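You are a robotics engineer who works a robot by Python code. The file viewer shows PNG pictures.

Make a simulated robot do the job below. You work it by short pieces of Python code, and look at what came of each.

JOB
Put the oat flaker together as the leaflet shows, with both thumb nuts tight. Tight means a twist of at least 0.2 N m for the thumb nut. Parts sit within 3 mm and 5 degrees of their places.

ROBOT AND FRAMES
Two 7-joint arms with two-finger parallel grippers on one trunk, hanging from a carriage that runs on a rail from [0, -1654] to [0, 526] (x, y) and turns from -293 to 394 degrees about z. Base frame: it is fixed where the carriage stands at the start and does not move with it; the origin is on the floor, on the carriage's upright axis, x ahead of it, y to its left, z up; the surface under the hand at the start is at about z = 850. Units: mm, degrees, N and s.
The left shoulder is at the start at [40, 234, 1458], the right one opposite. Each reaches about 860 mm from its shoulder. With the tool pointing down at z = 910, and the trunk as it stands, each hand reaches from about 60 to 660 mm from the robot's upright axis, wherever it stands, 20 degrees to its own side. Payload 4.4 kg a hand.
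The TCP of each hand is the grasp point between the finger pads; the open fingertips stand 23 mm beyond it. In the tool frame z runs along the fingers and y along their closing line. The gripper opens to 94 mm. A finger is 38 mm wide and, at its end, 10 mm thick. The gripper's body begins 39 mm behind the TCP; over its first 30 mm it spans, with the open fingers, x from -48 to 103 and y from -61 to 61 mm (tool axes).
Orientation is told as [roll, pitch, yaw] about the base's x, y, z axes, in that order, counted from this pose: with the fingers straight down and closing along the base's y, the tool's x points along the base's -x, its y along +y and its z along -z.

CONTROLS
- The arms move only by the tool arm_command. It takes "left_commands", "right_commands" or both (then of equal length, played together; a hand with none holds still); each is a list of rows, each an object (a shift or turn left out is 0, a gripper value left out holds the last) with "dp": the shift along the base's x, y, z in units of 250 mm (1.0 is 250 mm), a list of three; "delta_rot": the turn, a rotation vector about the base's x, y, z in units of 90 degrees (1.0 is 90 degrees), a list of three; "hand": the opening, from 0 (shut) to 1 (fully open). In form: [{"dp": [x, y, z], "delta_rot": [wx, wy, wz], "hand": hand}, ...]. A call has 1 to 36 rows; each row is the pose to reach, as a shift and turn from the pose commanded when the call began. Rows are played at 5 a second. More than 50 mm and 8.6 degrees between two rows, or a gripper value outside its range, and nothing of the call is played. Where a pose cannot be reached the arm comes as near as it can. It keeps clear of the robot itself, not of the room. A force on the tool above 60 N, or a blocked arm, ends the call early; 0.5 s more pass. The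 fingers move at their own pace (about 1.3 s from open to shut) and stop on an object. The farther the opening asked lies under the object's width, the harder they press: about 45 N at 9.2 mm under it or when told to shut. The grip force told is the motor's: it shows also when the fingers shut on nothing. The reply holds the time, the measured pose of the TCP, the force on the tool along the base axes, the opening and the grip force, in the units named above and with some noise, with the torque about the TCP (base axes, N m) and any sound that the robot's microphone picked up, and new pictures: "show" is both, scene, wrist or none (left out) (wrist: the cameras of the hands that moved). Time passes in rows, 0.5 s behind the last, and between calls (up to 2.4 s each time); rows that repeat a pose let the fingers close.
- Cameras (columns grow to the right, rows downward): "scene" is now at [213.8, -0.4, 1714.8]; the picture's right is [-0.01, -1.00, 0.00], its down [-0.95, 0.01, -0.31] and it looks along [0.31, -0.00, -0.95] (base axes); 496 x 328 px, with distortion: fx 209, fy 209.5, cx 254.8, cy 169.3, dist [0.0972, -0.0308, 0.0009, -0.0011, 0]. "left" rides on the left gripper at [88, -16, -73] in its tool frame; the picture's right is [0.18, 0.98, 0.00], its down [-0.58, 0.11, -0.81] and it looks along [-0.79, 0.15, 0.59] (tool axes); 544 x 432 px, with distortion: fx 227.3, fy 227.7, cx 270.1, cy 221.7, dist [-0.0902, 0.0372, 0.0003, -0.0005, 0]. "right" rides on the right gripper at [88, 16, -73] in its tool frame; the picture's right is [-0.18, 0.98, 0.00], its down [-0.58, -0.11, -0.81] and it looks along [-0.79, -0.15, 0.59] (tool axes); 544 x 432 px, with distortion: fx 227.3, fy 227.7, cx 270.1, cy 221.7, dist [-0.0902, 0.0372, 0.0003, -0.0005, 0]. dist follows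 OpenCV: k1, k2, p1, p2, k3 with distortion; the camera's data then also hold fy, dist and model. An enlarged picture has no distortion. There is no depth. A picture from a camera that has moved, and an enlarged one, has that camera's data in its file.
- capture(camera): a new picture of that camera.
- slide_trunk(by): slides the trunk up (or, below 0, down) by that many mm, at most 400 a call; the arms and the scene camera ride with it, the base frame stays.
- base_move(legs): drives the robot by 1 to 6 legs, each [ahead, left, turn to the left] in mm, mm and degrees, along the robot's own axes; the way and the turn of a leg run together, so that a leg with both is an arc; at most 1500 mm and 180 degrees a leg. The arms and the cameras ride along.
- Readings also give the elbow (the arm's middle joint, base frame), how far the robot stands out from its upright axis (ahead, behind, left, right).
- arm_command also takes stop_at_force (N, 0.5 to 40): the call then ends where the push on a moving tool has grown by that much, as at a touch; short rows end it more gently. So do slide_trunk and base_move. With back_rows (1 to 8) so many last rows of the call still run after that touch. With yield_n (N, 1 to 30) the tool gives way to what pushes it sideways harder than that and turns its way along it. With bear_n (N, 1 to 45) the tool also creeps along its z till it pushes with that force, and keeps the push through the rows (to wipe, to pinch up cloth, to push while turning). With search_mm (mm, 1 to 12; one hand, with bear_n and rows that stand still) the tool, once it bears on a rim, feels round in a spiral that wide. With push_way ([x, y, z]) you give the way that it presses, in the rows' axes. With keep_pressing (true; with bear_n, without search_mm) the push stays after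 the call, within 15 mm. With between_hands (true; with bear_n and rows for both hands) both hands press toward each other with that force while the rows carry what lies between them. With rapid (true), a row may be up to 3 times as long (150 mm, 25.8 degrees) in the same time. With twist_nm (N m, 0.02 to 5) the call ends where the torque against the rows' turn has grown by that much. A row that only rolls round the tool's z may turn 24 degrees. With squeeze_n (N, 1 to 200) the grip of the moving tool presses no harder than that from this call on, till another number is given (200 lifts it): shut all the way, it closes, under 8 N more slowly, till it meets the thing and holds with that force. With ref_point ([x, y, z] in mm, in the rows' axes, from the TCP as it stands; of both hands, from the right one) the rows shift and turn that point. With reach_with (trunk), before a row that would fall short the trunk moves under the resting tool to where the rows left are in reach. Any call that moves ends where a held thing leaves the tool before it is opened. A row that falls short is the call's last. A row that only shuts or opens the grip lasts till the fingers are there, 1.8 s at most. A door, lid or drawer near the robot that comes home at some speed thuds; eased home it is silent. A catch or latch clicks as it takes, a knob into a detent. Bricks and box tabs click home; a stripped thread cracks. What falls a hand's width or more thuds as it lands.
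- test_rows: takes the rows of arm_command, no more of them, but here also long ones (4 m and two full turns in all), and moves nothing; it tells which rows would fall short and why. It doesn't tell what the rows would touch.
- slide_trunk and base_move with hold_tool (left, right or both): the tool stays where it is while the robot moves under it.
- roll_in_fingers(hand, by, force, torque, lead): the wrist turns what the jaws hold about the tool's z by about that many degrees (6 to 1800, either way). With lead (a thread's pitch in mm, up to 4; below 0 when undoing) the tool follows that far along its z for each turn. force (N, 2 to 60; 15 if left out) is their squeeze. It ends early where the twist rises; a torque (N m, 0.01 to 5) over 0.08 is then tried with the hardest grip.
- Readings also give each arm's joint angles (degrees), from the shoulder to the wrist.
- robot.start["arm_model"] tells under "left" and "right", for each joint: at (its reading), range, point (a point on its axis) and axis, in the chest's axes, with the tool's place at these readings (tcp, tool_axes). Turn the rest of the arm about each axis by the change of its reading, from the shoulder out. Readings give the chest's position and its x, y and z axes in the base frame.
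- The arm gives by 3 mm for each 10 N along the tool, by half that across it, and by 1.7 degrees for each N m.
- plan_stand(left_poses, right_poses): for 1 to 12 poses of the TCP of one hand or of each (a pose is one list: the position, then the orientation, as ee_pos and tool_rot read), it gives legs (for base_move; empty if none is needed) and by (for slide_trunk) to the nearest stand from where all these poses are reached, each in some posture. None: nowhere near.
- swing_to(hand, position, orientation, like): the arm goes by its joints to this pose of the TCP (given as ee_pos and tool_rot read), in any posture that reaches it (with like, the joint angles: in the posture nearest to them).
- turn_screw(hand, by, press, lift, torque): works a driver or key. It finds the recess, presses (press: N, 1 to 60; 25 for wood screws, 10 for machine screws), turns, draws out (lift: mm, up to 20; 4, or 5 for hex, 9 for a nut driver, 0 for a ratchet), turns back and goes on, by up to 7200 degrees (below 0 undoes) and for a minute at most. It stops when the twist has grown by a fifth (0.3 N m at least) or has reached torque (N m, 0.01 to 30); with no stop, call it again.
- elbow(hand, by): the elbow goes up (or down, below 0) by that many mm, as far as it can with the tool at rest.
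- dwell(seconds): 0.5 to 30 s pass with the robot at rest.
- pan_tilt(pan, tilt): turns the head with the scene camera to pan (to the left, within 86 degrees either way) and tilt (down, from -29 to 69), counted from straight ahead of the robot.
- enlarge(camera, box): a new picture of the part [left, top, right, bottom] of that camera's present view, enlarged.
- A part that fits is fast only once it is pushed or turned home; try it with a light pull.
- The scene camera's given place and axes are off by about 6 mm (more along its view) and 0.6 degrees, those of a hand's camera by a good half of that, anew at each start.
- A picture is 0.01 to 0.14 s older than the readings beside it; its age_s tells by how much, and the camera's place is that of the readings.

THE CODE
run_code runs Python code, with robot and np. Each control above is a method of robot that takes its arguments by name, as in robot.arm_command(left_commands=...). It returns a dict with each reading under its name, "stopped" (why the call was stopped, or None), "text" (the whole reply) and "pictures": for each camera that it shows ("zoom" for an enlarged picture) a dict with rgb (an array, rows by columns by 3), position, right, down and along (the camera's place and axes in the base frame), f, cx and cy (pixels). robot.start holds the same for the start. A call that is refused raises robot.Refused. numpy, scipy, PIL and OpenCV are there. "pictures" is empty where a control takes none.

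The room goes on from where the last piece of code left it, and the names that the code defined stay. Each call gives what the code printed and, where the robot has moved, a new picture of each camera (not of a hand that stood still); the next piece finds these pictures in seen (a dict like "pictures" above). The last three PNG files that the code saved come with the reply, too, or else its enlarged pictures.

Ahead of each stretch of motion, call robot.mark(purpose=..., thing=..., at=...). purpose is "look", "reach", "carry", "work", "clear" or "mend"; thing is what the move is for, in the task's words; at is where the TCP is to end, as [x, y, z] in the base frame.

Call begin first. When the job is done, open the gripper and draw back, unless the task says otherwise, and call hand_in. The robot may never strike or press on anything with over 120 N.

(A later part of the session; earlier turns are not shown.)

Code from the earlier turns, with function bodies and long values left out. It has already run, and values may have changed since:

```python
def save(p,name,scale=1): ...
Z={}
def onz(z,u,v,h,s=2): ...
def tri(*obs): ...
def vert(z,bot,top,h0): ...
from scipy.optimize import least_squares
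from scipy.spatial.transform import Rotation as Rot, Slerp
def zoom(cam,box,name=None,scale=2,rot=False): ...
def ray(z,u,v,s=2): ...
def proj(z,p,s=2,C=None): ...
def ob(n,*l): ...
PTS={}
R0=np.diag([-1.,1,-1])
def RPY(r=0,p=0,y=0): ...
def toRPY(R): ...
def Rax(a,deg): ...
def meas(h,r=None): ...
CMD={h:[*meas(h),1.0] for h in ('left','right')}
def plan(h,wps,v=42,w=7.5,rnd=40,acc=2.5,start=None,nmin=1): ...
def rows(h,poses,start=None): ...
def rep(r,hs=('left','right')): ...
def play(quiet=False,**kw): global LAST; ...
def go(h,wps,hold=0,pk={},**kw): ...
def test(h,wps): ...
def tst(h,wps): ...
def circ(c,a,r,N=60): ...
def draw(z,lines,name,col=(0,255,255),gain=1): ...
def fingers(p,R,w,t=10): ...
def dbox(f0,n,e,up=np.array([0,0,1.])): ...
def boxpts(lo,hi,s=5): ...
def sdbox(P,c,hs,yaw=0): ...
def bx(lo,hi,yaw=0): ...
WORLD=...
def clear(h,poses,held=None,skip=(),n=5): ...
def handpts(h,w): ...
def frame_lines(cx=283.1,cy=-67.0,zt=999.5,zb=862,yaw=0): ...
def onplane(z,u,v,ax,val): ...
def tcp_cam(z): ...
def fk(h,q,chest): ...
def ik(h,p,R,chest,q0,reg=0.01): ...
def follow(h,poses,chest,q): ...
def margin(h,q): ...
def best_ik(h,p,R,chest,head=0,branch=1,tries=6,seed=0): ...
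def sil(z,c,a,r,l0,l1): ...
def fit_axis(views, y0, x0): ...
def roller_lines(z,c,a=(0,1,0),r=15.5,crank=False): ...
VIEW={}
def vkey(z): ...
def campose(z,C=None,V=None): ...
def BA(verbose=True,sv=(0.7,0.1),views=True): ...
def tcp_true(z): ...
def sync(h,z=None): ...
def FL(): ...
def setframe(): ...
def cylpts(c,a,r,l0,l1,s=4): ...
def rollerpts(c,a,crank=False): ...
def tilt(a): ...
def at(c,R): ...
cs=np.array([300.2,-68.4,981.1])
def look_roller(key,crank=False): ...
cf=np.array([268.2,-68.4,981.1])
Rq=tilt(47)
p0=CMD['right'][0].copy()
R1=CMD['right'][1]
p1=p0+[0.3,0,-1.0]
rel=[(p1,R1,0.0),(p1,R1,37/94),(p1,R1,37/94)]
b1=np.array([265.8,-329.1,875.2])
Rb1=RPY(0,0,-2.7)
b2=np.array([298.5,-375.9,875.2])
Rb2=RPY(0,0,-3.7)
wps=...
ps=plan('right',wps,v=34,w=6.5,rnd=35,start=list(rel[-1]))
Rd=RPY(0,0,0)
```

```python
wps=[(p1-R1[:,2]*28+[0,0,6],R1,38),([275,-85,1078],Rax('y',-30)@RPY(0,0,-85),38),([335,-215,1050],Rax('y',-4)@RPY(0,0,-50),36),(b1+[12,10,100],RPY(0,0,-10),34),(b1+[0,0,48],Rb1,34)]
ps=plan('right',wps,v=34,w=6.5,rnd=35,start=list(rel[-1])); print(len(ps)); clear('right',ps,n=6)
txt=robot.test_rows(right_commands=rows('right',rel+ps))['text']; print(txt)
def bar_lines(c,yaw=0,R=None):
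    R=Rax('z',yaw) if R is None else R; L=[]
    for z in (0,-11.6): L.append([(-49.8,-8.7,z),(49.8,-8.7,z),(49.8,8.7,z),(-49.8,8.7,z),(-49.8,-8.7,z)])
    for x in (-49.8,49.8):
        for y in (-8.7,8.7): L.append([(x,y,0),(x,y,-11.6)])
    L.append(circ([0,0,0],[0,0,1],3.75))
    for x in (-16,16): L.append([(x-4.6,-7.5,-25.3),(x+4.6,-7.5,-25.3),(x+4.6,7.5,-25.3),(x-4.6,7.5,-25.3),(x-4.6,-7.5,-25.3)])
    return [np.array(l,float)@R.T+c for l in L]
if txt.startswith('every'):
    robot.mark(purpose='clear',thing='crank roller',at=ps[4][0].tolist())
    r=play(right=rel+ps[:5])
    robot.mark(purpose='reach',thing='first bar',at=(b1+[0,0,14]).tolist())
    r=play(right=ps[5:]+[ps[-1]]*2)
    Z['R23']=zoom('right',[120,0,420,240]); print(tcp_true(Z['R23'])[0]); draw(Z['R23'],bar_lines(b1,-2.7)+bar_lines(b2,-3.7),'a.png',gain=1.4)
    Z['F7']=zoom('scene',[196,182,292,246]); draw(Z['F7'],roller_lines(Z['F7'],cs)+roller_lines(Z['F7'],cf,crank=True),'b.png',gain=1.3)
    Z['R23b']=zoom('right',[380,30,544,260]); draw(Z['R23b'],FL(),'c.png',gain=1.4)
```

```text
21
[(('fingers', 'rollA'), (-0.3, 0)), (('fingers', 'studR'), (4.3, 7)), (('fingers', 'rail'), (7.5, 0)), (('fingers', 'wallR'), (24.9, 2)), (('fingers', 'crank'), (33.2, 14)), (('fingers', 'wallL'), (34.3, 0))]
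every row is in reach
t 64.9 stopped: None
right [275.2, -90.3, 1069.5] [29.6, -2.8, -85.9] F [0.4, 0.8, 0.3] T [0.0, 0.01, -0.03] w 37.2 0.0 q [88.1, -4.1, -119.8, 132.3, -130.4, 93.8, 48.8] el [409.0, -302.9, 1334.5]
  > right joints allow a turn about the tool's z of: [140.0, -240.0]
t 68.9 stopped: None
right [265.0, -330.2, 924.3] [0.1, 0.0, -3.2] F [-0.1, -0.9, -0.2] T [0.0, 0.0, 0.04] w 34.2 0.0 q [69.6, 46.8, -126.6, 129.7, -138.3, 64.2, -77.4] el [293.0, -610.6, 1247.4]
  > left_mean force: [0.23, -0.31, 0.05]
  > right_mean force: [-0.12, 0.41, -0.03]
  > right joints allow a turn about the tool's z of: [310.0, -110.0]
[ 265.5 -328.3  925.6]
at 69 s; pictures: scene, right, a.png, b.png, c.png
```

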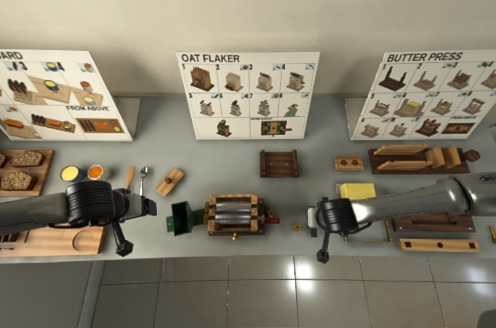

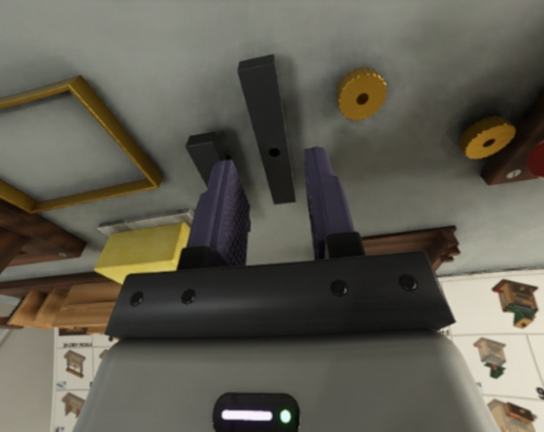

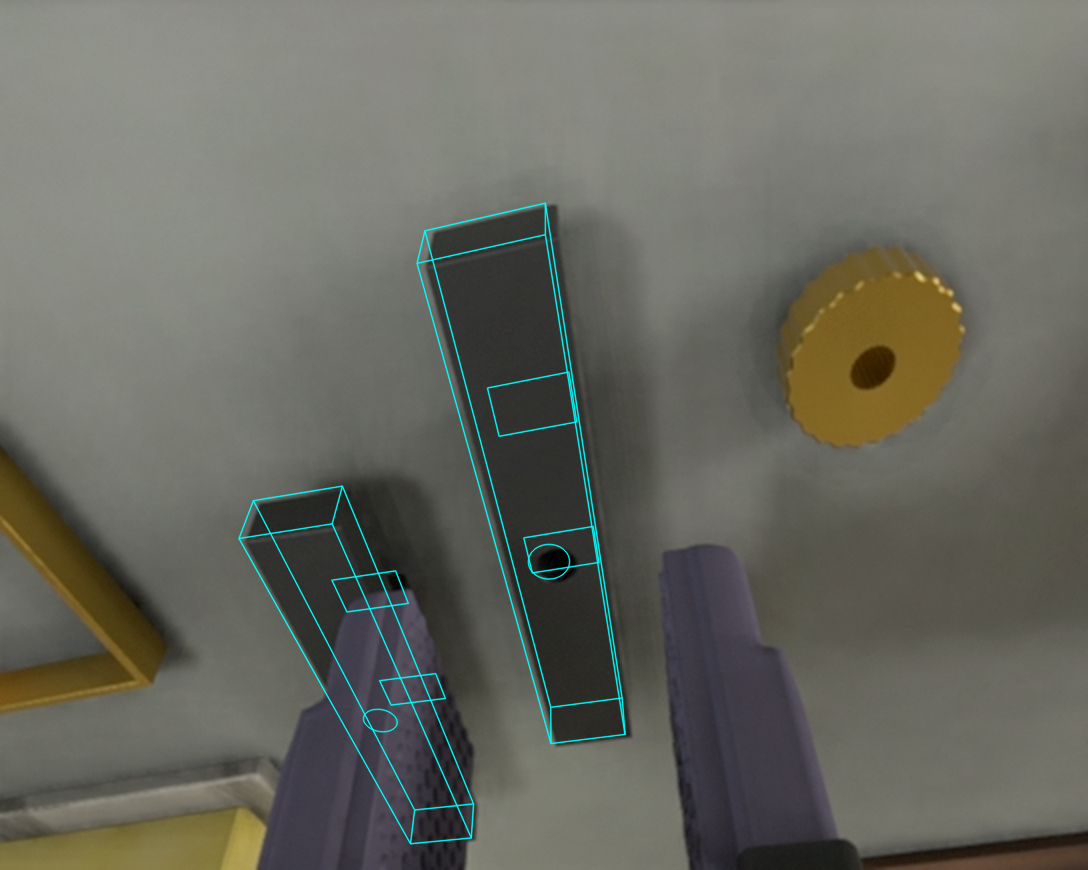

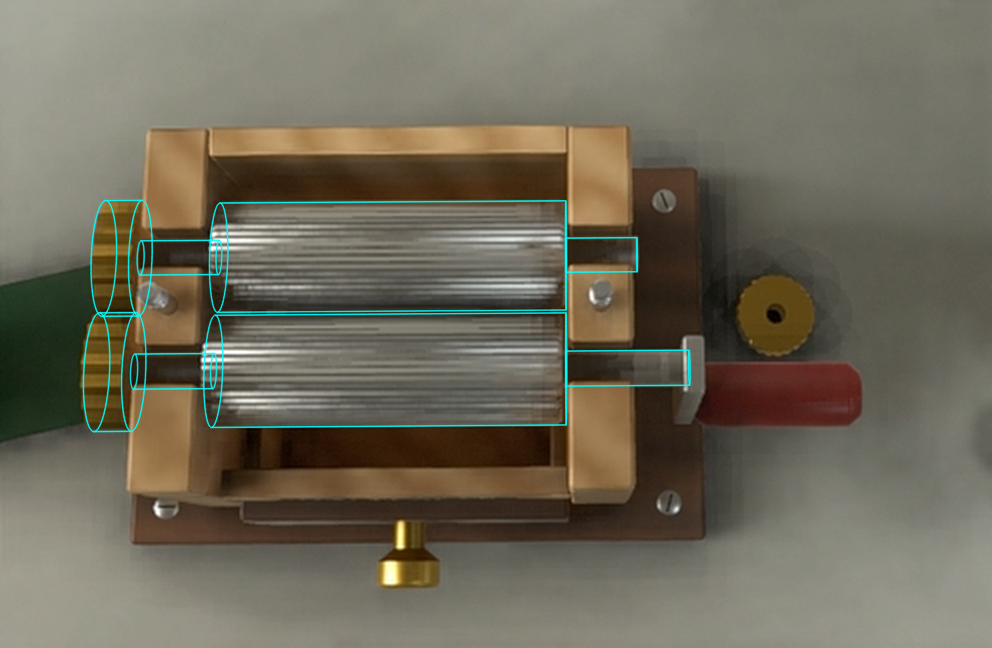

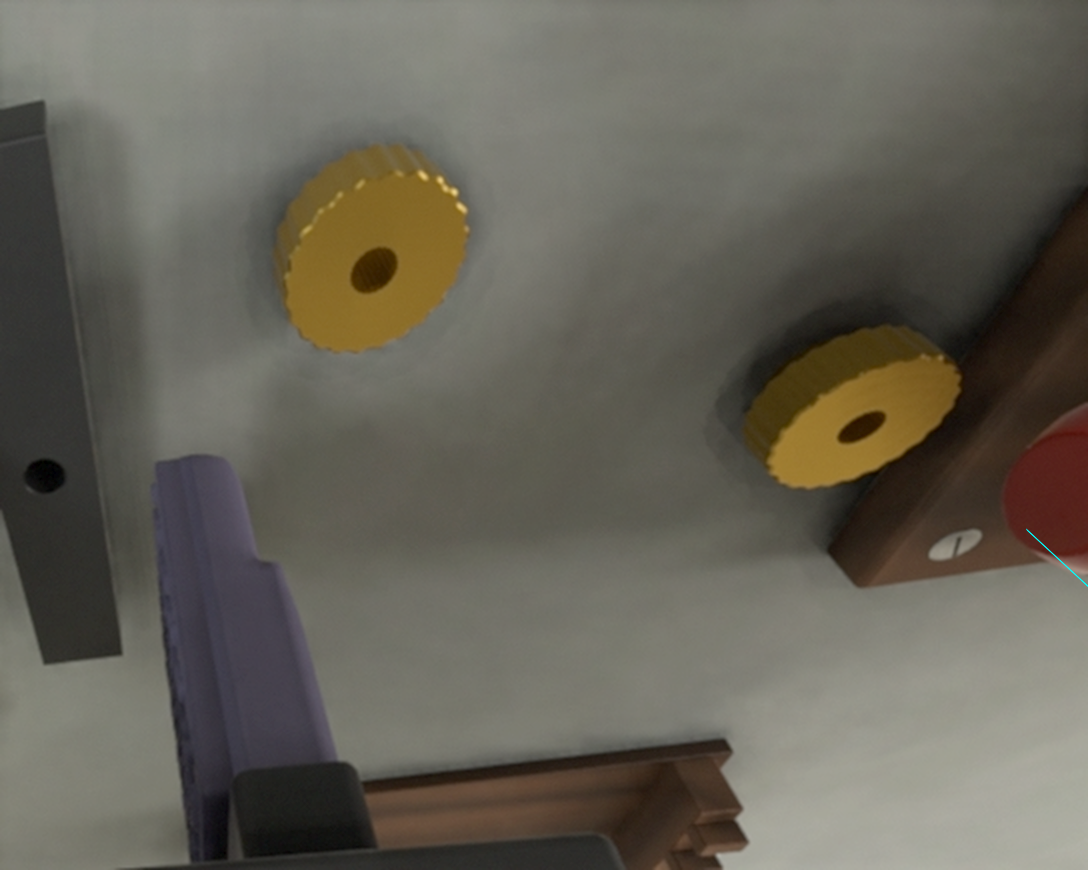

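```python
def resect(obs,sv=(0.8,0.1)):
    """obs: list of (key,point or name,u,v) of one stop"""
    z0=Z[obs[0][0]]; k=vkey(z0); s=np.array([sv[0]]*3+[sv[1]]*3)
    def f(x):
        r=[x/s]
        for key,n,u,v in obs:
            z=Z[key]; o,R=campose(z,V={k:x}); q=((PTS[n] if isinstance(n,str) else np.array(n))-o)@R; mm=q[2]/(2*z['f'])
            r.append((np.array([(q[0]/q[2]*z['f']+z['cx']+.5)*2-.5-u,(q[1]/q[2]*z['f']+z['cy']+.5)*2-.5-v]))*mm/np.hypot(1.5*mm,0.3))
        return np.concatenate(r)
    so=least_squares(f,np.zeros(6),loss='soft_l1',f_scale=2); VIEW[k]=so.x
    with np.printoptions(precision=2): print('view',so.x,'res',so.fun[6:]*0.35)
    for key,n,u,v in obs:
        if isinstance(n,str): ob(n,(key,u,v))
    p,R=tcp_true(z0); print('tcp',p,toRPY(R)); return p,R
p,R=resect([('R23','b1h',554,564),('R23','nut2',873,367),('R23b','nut1',862,427),('R23','b1NL',556,238),('R23','b1NR',427,266),('R23','b1FL',631,737),('R23','b1FR',554,745),('R23','b2NL',340,527),('R23','b2NR',246,540)])
CMD['right'][0],CMD['right'][1]=p,R
pg=b1+[0,0,14.3]
ps=plan('right',[(pg,Rb1,30)],v=14,acc=1.5)
r=play(right=ps+[ps[-1]]+[(pg,Rb1,0.0)]*2,squeeze_n=30)
Z['R24']=zoom('right',[150,20,400,220]); print(tcp_true(Z['R24'])[0]); draw(Z['R24'],bar_lines(b1,-2.7),'a.png',gain=1.6)
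Z['R24b']=zoom('right',[340,30,544,260]); draw(Z['R24b'],[PTS['nut1'],PTS['nut2']],'b.png',gain=1.4)
```

```text
view [-1.21 -0.84  0.77 -0.   -0.09 -0.01] res [ 0.35  0.26 -0.28  0.09 -0.36  0.04 -0.06 -0.51 -0.12  0.3   0.05 -0.17
  0.66  0.57  0.   -0.68 -0.2  -0.14]
tcp [ 265.3 -329.7  924.5] [ 0.  -0.2 -3.1]
t 71.7 stopped: None
right [266.5, -329.1, 889.1] [-0.1, 0.0, -2.6] F [-0.1, -1.0, 0.7] T [0.02, 0.04, -0.03] w 16.9 25.2 q [62.9, 46.2, -123.0, 124.2, -140.5, 63.1, -80.5] el [278.1, -607.8, 1218.8]
  > left_mean force: [-0.12, 0.03, -0.02]
  > right_mean force: [-0.06, -0.01, 0.19]
  > right joints allow a turn about the tool's z of: [310.0, -110.0]
[ 267.4 -328.1  889.3]
at 72 s; pictures: scene, right, a.png, b.png
```

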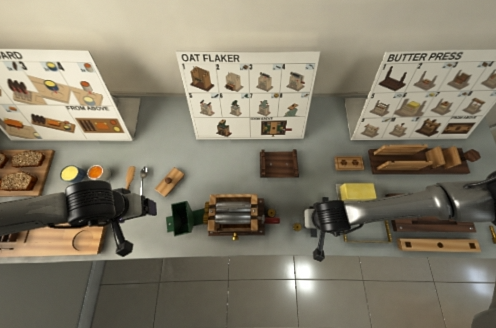

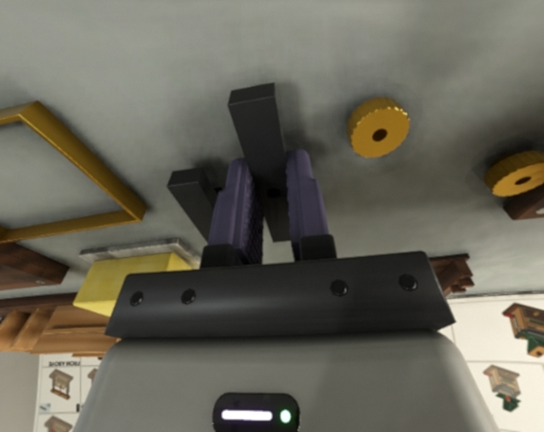

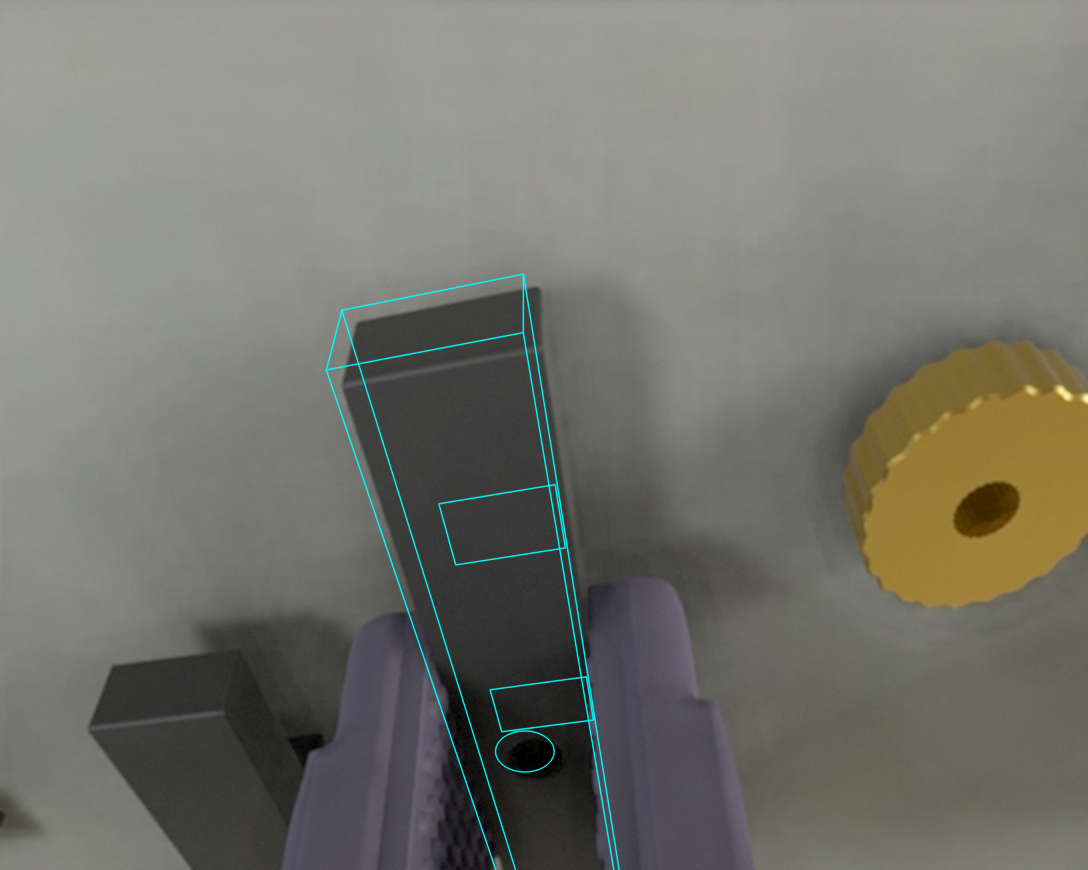

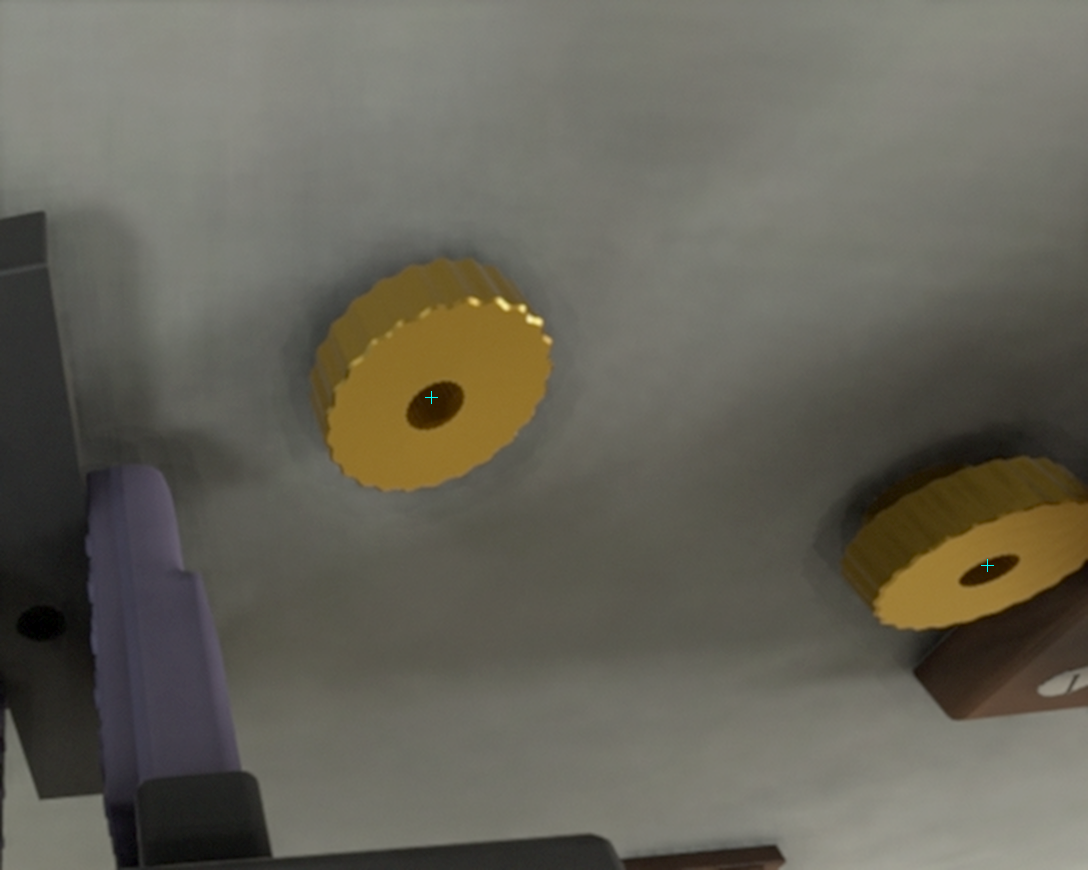

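```python
def pnp(obs,c0,R0_,st=(2,2,1),sr=(0.5,0.5,1.5),q=False):
    def f(x):
        R=Rot.from_rotvec(np.radians(x[3:])).as_matrix()@R0_; r=[x[:3]/st,x[3:]/sr]
        for key,m,u,v in obs:
            z=Z[key]; P=c0+x[:3]+R@np.array(m,float); o,Rc=campose(z); mm=((P-o)@Rc)[2]/(2*z['f'])
            r.append((proj(z,P)-[u,v])*mm/np.hypot(1.5*mm,0.1))
        return np.concatenate(r)
    s=least_squares(f,np.zeros(6),loss='soft_l1',f_scale=2)
    with np.printoptions(precision=2): print('pnp',s.x,'res',s.fun[6:].round(1))
    return c0+s.x[:3],Rot.from_rotvec(np.radians(s.x[3:])).as_matrix()@R0_
p,R=resect([('R24b','nut2',435,405),('R24b','nut1',989,570),('R24','b2NL',223,712),('R24','b2NR',90,727)])
cB,RB=pnp([('R24',(-49.8,8.7,0),544,348),('R24',(-49.8,-8.7,0),343,387),('R24',(-49.8,8.7,-11.6),541,287),('R24',(-49.8,-8.7,-11.6),357,323),('R24',(0,0,0),536,757),('R24b',(49.8,-8.7,0),40,799),('R24b',(0,0,0),41,623)],b1,Rax('z',-2.7))
bt=(cB-p)@R; bR=R.T@RB; print('bar in tool',bt,np.degrees(Rot.from_matrix(R0@bR).as_rotvec()))
CMD['right'][0],CMD['right'][1]=p,R
BP=np.vstack([boxpts([-49.8,-8.7,-11.6],[49.8,8.7,0],4),boxpts([-20.6,-7.5,-25.3],[20.6,7.5,-11.6],4)])@bR.T+bt
Rd=RPY(0,0,0)
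def barpose(c,yaw=0):
    R=Rax('z',yaw)@bR.T; return np.array(c,float)-R@bt,R
sL=np.array([284.3,-8.3]); sR=np.array([284.1,-128.3])
pL,RL=barpose([sL[0],sL[1],1048])
wps=[(p+[5,0,130],None),([300,-240,1088],Rd),([287,-20,1092],RL),(pL,RL)]
ps=plan('right',wps,v=36,rnd=45); print(len(ps)); clear('right',ps[2:],(BP,17),n=6)
print(robot.test_rows(right_commands=rows('right',ps))['text'])
```

```text
view [-0.79 -1.05 -0.5   0.03 -0.04  0.09] res [ 0.02  0.21  0.02  0.21 -0.   -0.52 -0.18 -0.15]
tcp [ 266.2 -328.7  888.7] [ 0.1 -0.1 -2.6]
pnp [-0.07  0.72 -0.13 -0.1   0.68 -0.18] res [-1.1  0.2  0.8 -1.  -0.6  0.1  0.4 -0.1  0.2  1.  -0.3 -0.2  0.6  0.1]
bar in tool [ 0.5  0.3 13.6] [-0.2  0.7 -0.3]
16
[(('held', 'studL'), (-1.4, 12)), (('fingers', 'studL'), (9.5, 13)), (('held', 'studR'), (20.4, 8)), (('held', 'wallL'), (22.4, 13)), (('held', 'gears'), (25.0, 13)), (('held', 'rollA'), (29.8, 13))]
every row is in reach
at 72 s; pictures: scene
```

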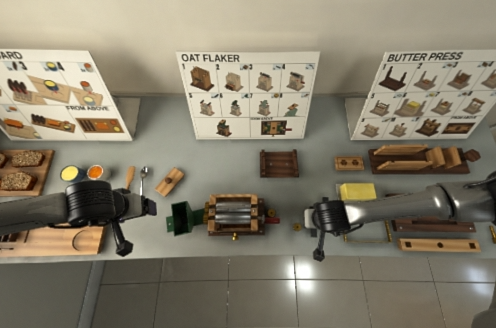

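```python
cB,RB=pnp([('R24',(-49.8,8.7,0),544,348),('R24',(-49.8,-8.7,0),343,387),('R24',(-49.8,8.7,-11.6),541,287),('R24',(-49.8,-8.7,-11.6),357,323),('R24',(0,0,0),536,757),('R24b',(49.8,-8.7,0),40,799),('R24b',(0,0,0),41,623)],b1,Rax('z',-2.7),sr=(0.2,0.1,1.5))
bt=(cB-p)@R; bR=R.T@RB; print(bt)
def barpts(): return np.vstack([boxpts([-49.8,-8.7,-11.6],[49.8,8.7,0],4),boxpts([-20.6,-7.5,-25.3],[-11.4,7.5,-11.6],4),boxpts([11.4,-7.5,-25.3],[20.6,7.5,-11.6],4)])@bR.T+bt
pL,RL=barpose([sL[0],sL[1],1049])
wps=[(p+[5,0,130],None),([300,-240,1088],Rd),([285,-14,1094],RL),(pL,RL)]
ps=plan('right',wps,v=36,rnd=40); clear('right',ps[2:],(barpts(),17),n=3)
robot.mark(purpose='carry',thing='first bar',at=[284,-8.3,1025.6])
r=play(right=ps+[ps[-1]]*2,squeeze_n=200)
def look_bar(key,sbox=[180,170,290,250]):
    Z[key]=zoom('right',[150,20,400,220]); p,R=tcp_true(Z[key]); pm,Rm=meas('right'); print('bar by cam',p+R@bt,'by reading',pm+Rm@bt,np.degrees(Rot.from_matrix(R@bR).as_rotvec()))
    draw(Z[key],bar_lines(p+R@bt,R=R@bR)+FL(),'a.png',gain=1.6)
    Z[key+'w']=zoom('right',[0,0,300,240]); draw(Z[key+'w'],FL(),'b.png',gain=1.4)
    Z[key+'s']=zoom('scene',sbox); draw(Z[key+'s'],bar_lines(p+R@bt,R=R@bR)+FL(),'c.png',gain=1.4)
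look_bar('R25')
```

```text
pnp [ 0.2   0.63 -0.43  0.    0.07 -0.11] res [-1.7 -0.4  1.1 -1.7 -0.9  0.5  1.   0.2  0.1  0.9 -0.2  0.8  0.4  0. ]
[ 0.2  0.2 13.9]
[(('held', 'studL'), (6.6, 14)), (('fingers', 'studL'), (10.6, 14)), (('held', 'studR'), (21.7, 9))]
t 75.6 stopped: None
right [284.4, -7.3, 1063.9] [0.1, -0.1, 0.4] F [0.7, 0.1, -0.2] T [0.02, -0.01, 0.01] w 16.8 45.3 q [78.2, -2.8, -103.5, 111.7, -106.0, 82.7, -63.5] el [402.4, -308.7, 1274.9]
  > left_mean force: [0.39, -0.57, 0.08]
  > right_mean force: [-0.42, -0.19, -0.75]
  > right joints allow a turn about the tool's z of: [250.0, -110.0]
bar by cam [ 285.3   -6.9 1049.5] by reading [ 284.2   -7.  1050. ] [ 0.  -0.   0.3]
at 76 s; pictures: scene, right, a.png, b.png, c.png
```

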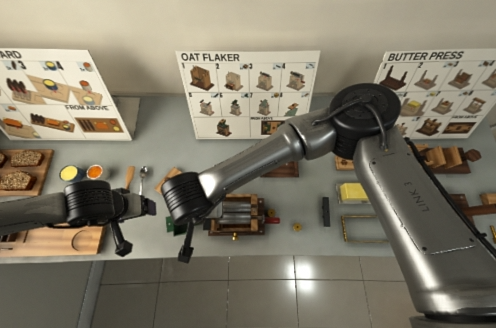

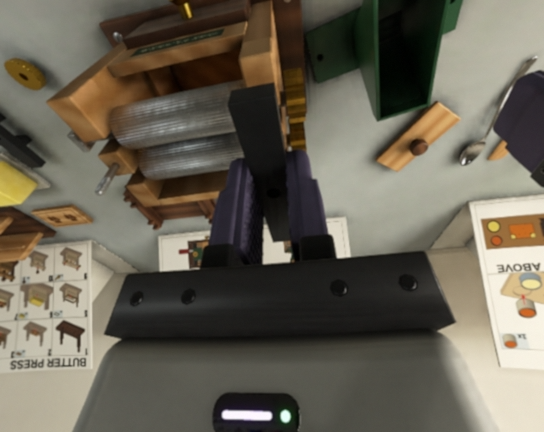

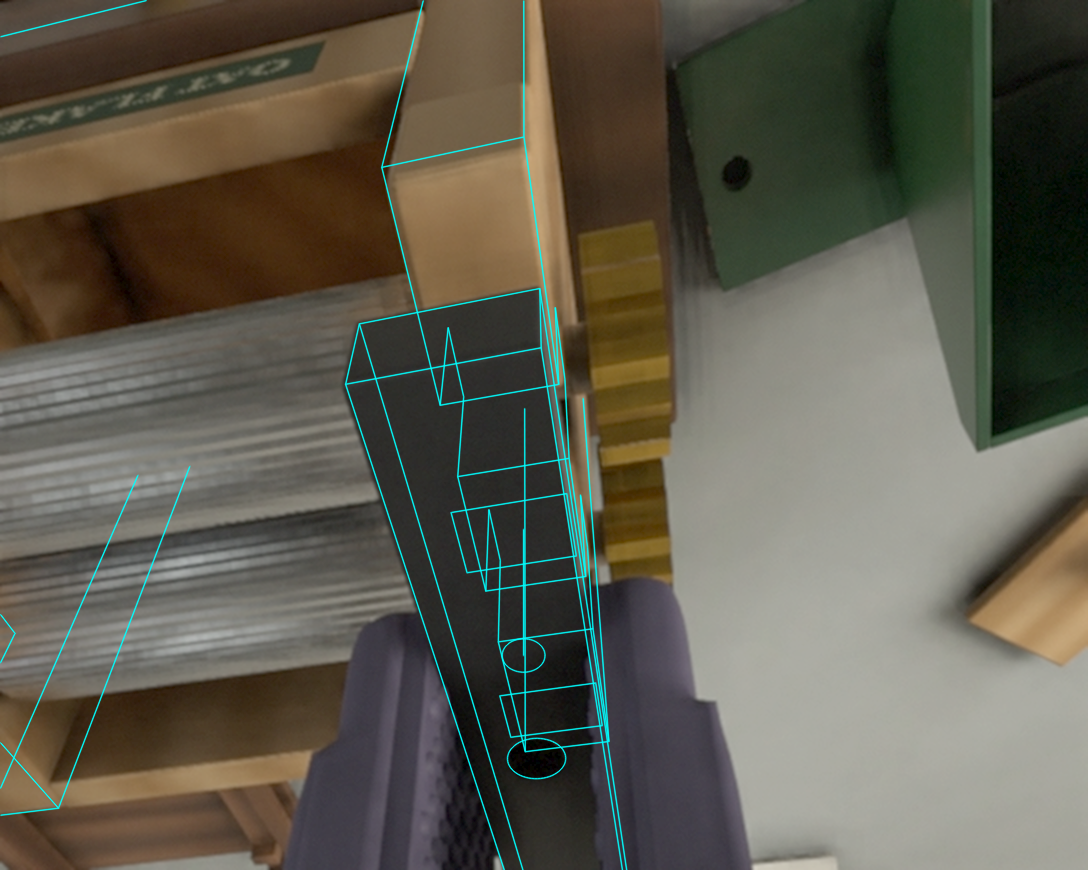

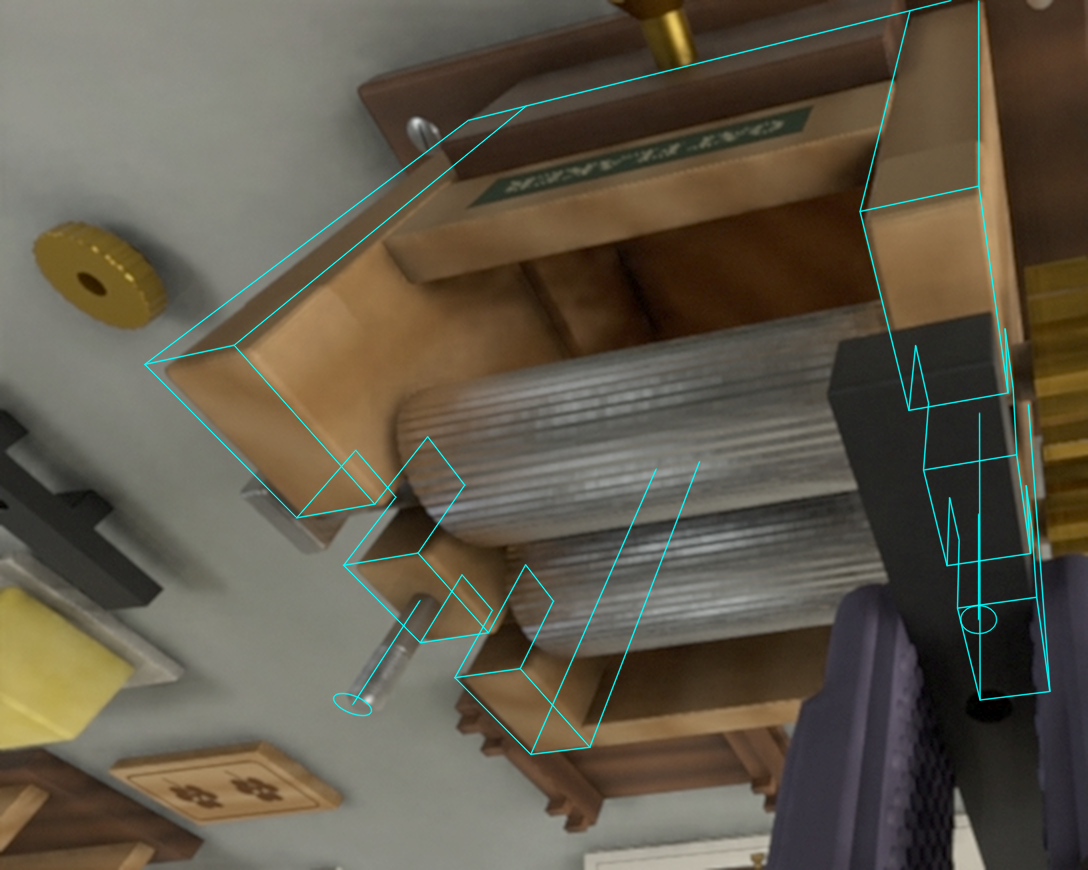

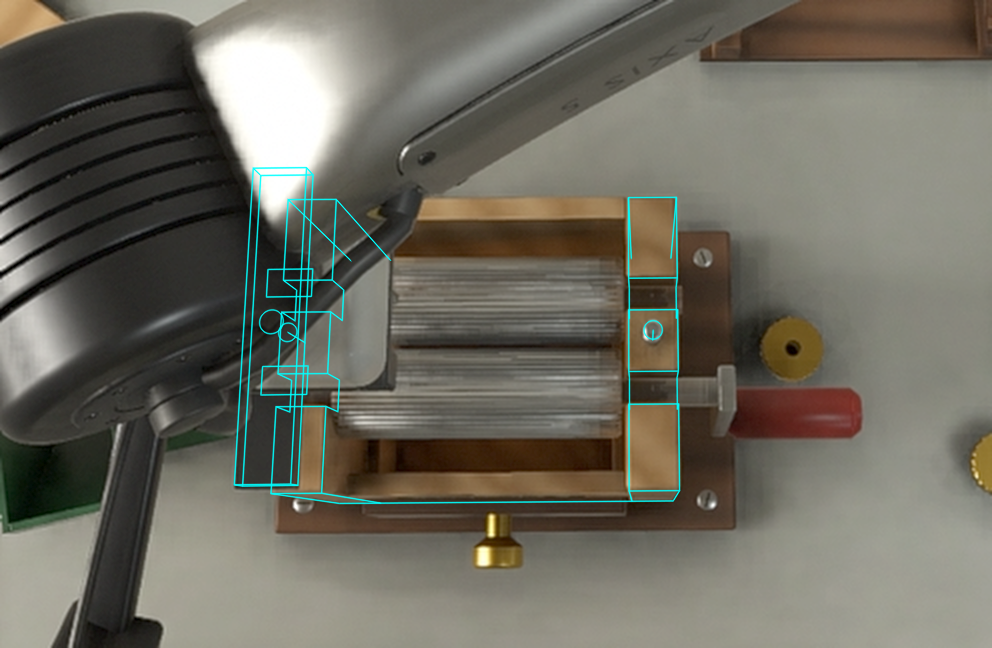

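```python
Z['R25a']=zoom('right',[215,20,315,120]); draw(Z['R25a'],[],'a.png',gain=1.5)
Z['R25b']=zoom('right',[40,85,160,205]); draw(Z['R25b'],[],'b.png',gain=1.5)
Z['L25']=zoom('left',[0,0,200,260]); draw(Z['L25'],[],'c.png',gain=1.3)
```

```text
at 76 s; pictures: a.png, b.png, c.png
```

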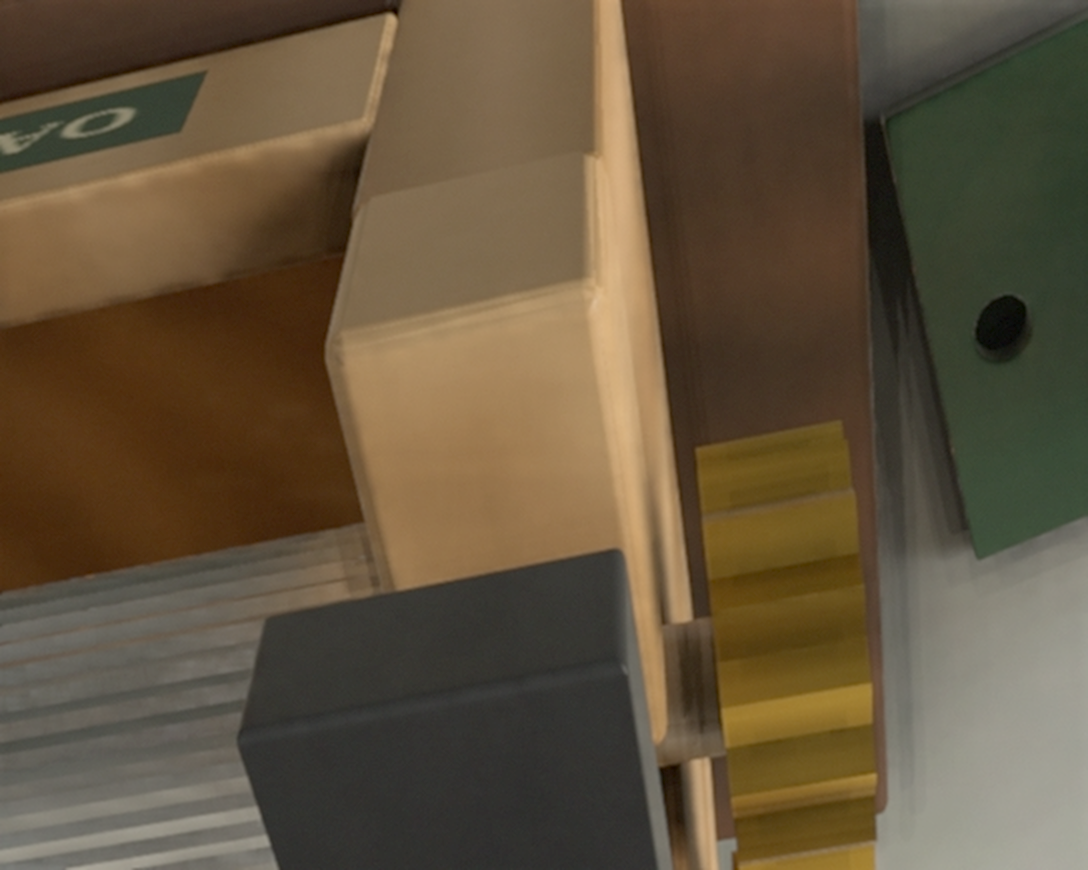

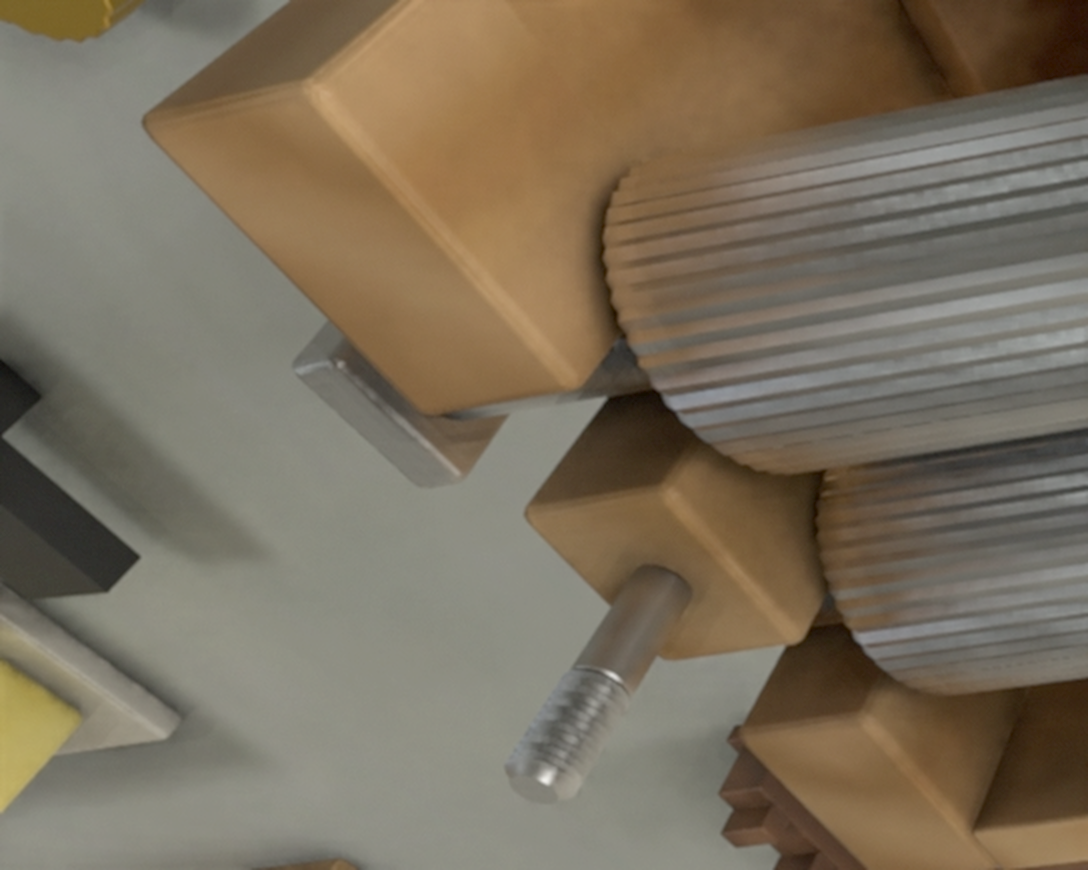

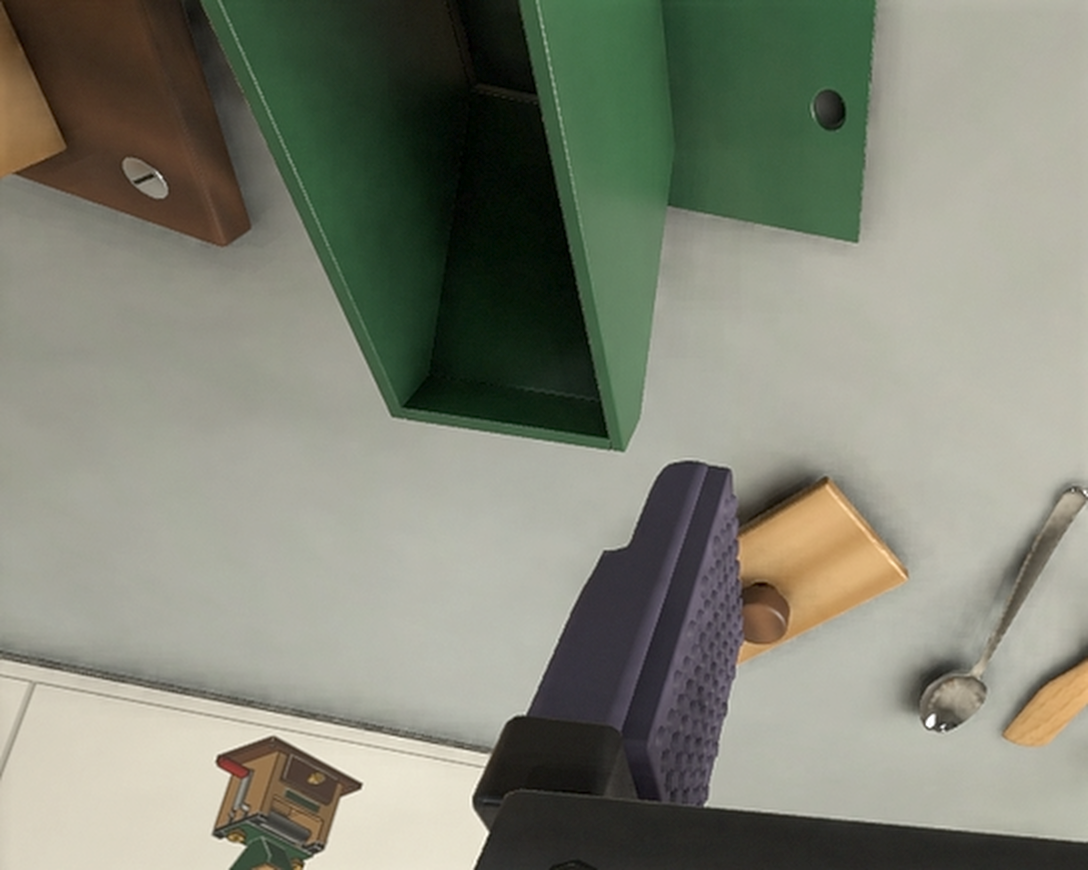

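```python
p,R=resect([('R25a',(234.6,-0.1,999.9),598,291),('R25a',(234.6,-16.7,999.9),334,346),('R25b','stR',543,783),('R25b',(284.1,-128.3,1000.3),660,590),('R25b',(234.6,-136.7,999.9),146,122),('R25b',(234.6,-120.1,999.9),314,88),('R25a','hh2',1003,328),('R25w','nut2',92,284)])
print('bar',p+R@bt); CMD['right'][0],CMD['right'][1]=p,R
pA,RL=barpose([sL[0],sL[1],1046]); pB,_=barpose([sL[0],sL[1],1009])
r=go('right',[(pA,RL),(pB,RL)],pk=dict(v=3.5,acc=1,rnd=1),stop_at_force=4)
look_bar('R26')
```

```text
view [-1.01 -0.46 -1.46 -0.04  0.05 -0.01] res [ 0.08 -0.13  0.02 -0.09 -0.56  0.57  0.73 -0.67 -0.42  0.14 -0.06 -0.06
 -0.19  0.06  0.6   0.07]
tcp [ 283.9   -7.8 1064. ] [ 0.1 -0.2  0.6]
bar [ 283.7   -7.5 1050. ]
t 78.8 stopped: stopped in row 13 (right hand): the force on the tool changed by as much as was asked; the commanded pose now lies on the row's line, as far along as the tool got
right [284.9, -9.5, 1026.0] [0.0, -0.1, -0.1] F [-0.1, -0.5, -0.6] T [0.0, 0.0, 0.01] w 16.8 44.8 q [75.1, -2.7, -107.1, 109.1, -109.8, 80.1, -64.1] el [394.8, -306.8, 1254.1]
  > right joints allow a turn about the tool's z of: [260.0, -110.0]
  > stopped in row 13 (right hand): the force on the tool changed by as much as was asked; the commanded pose now lies on the row's line, as far along as the tool got
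bar by cam [ 285.3   -8.5 1012.4] by reading [ 284.7   -9.3 1012.1] [ 0.   0.  -0.2]
at 79 s; pictures: scene, right, a.png, b.png, c.png
```

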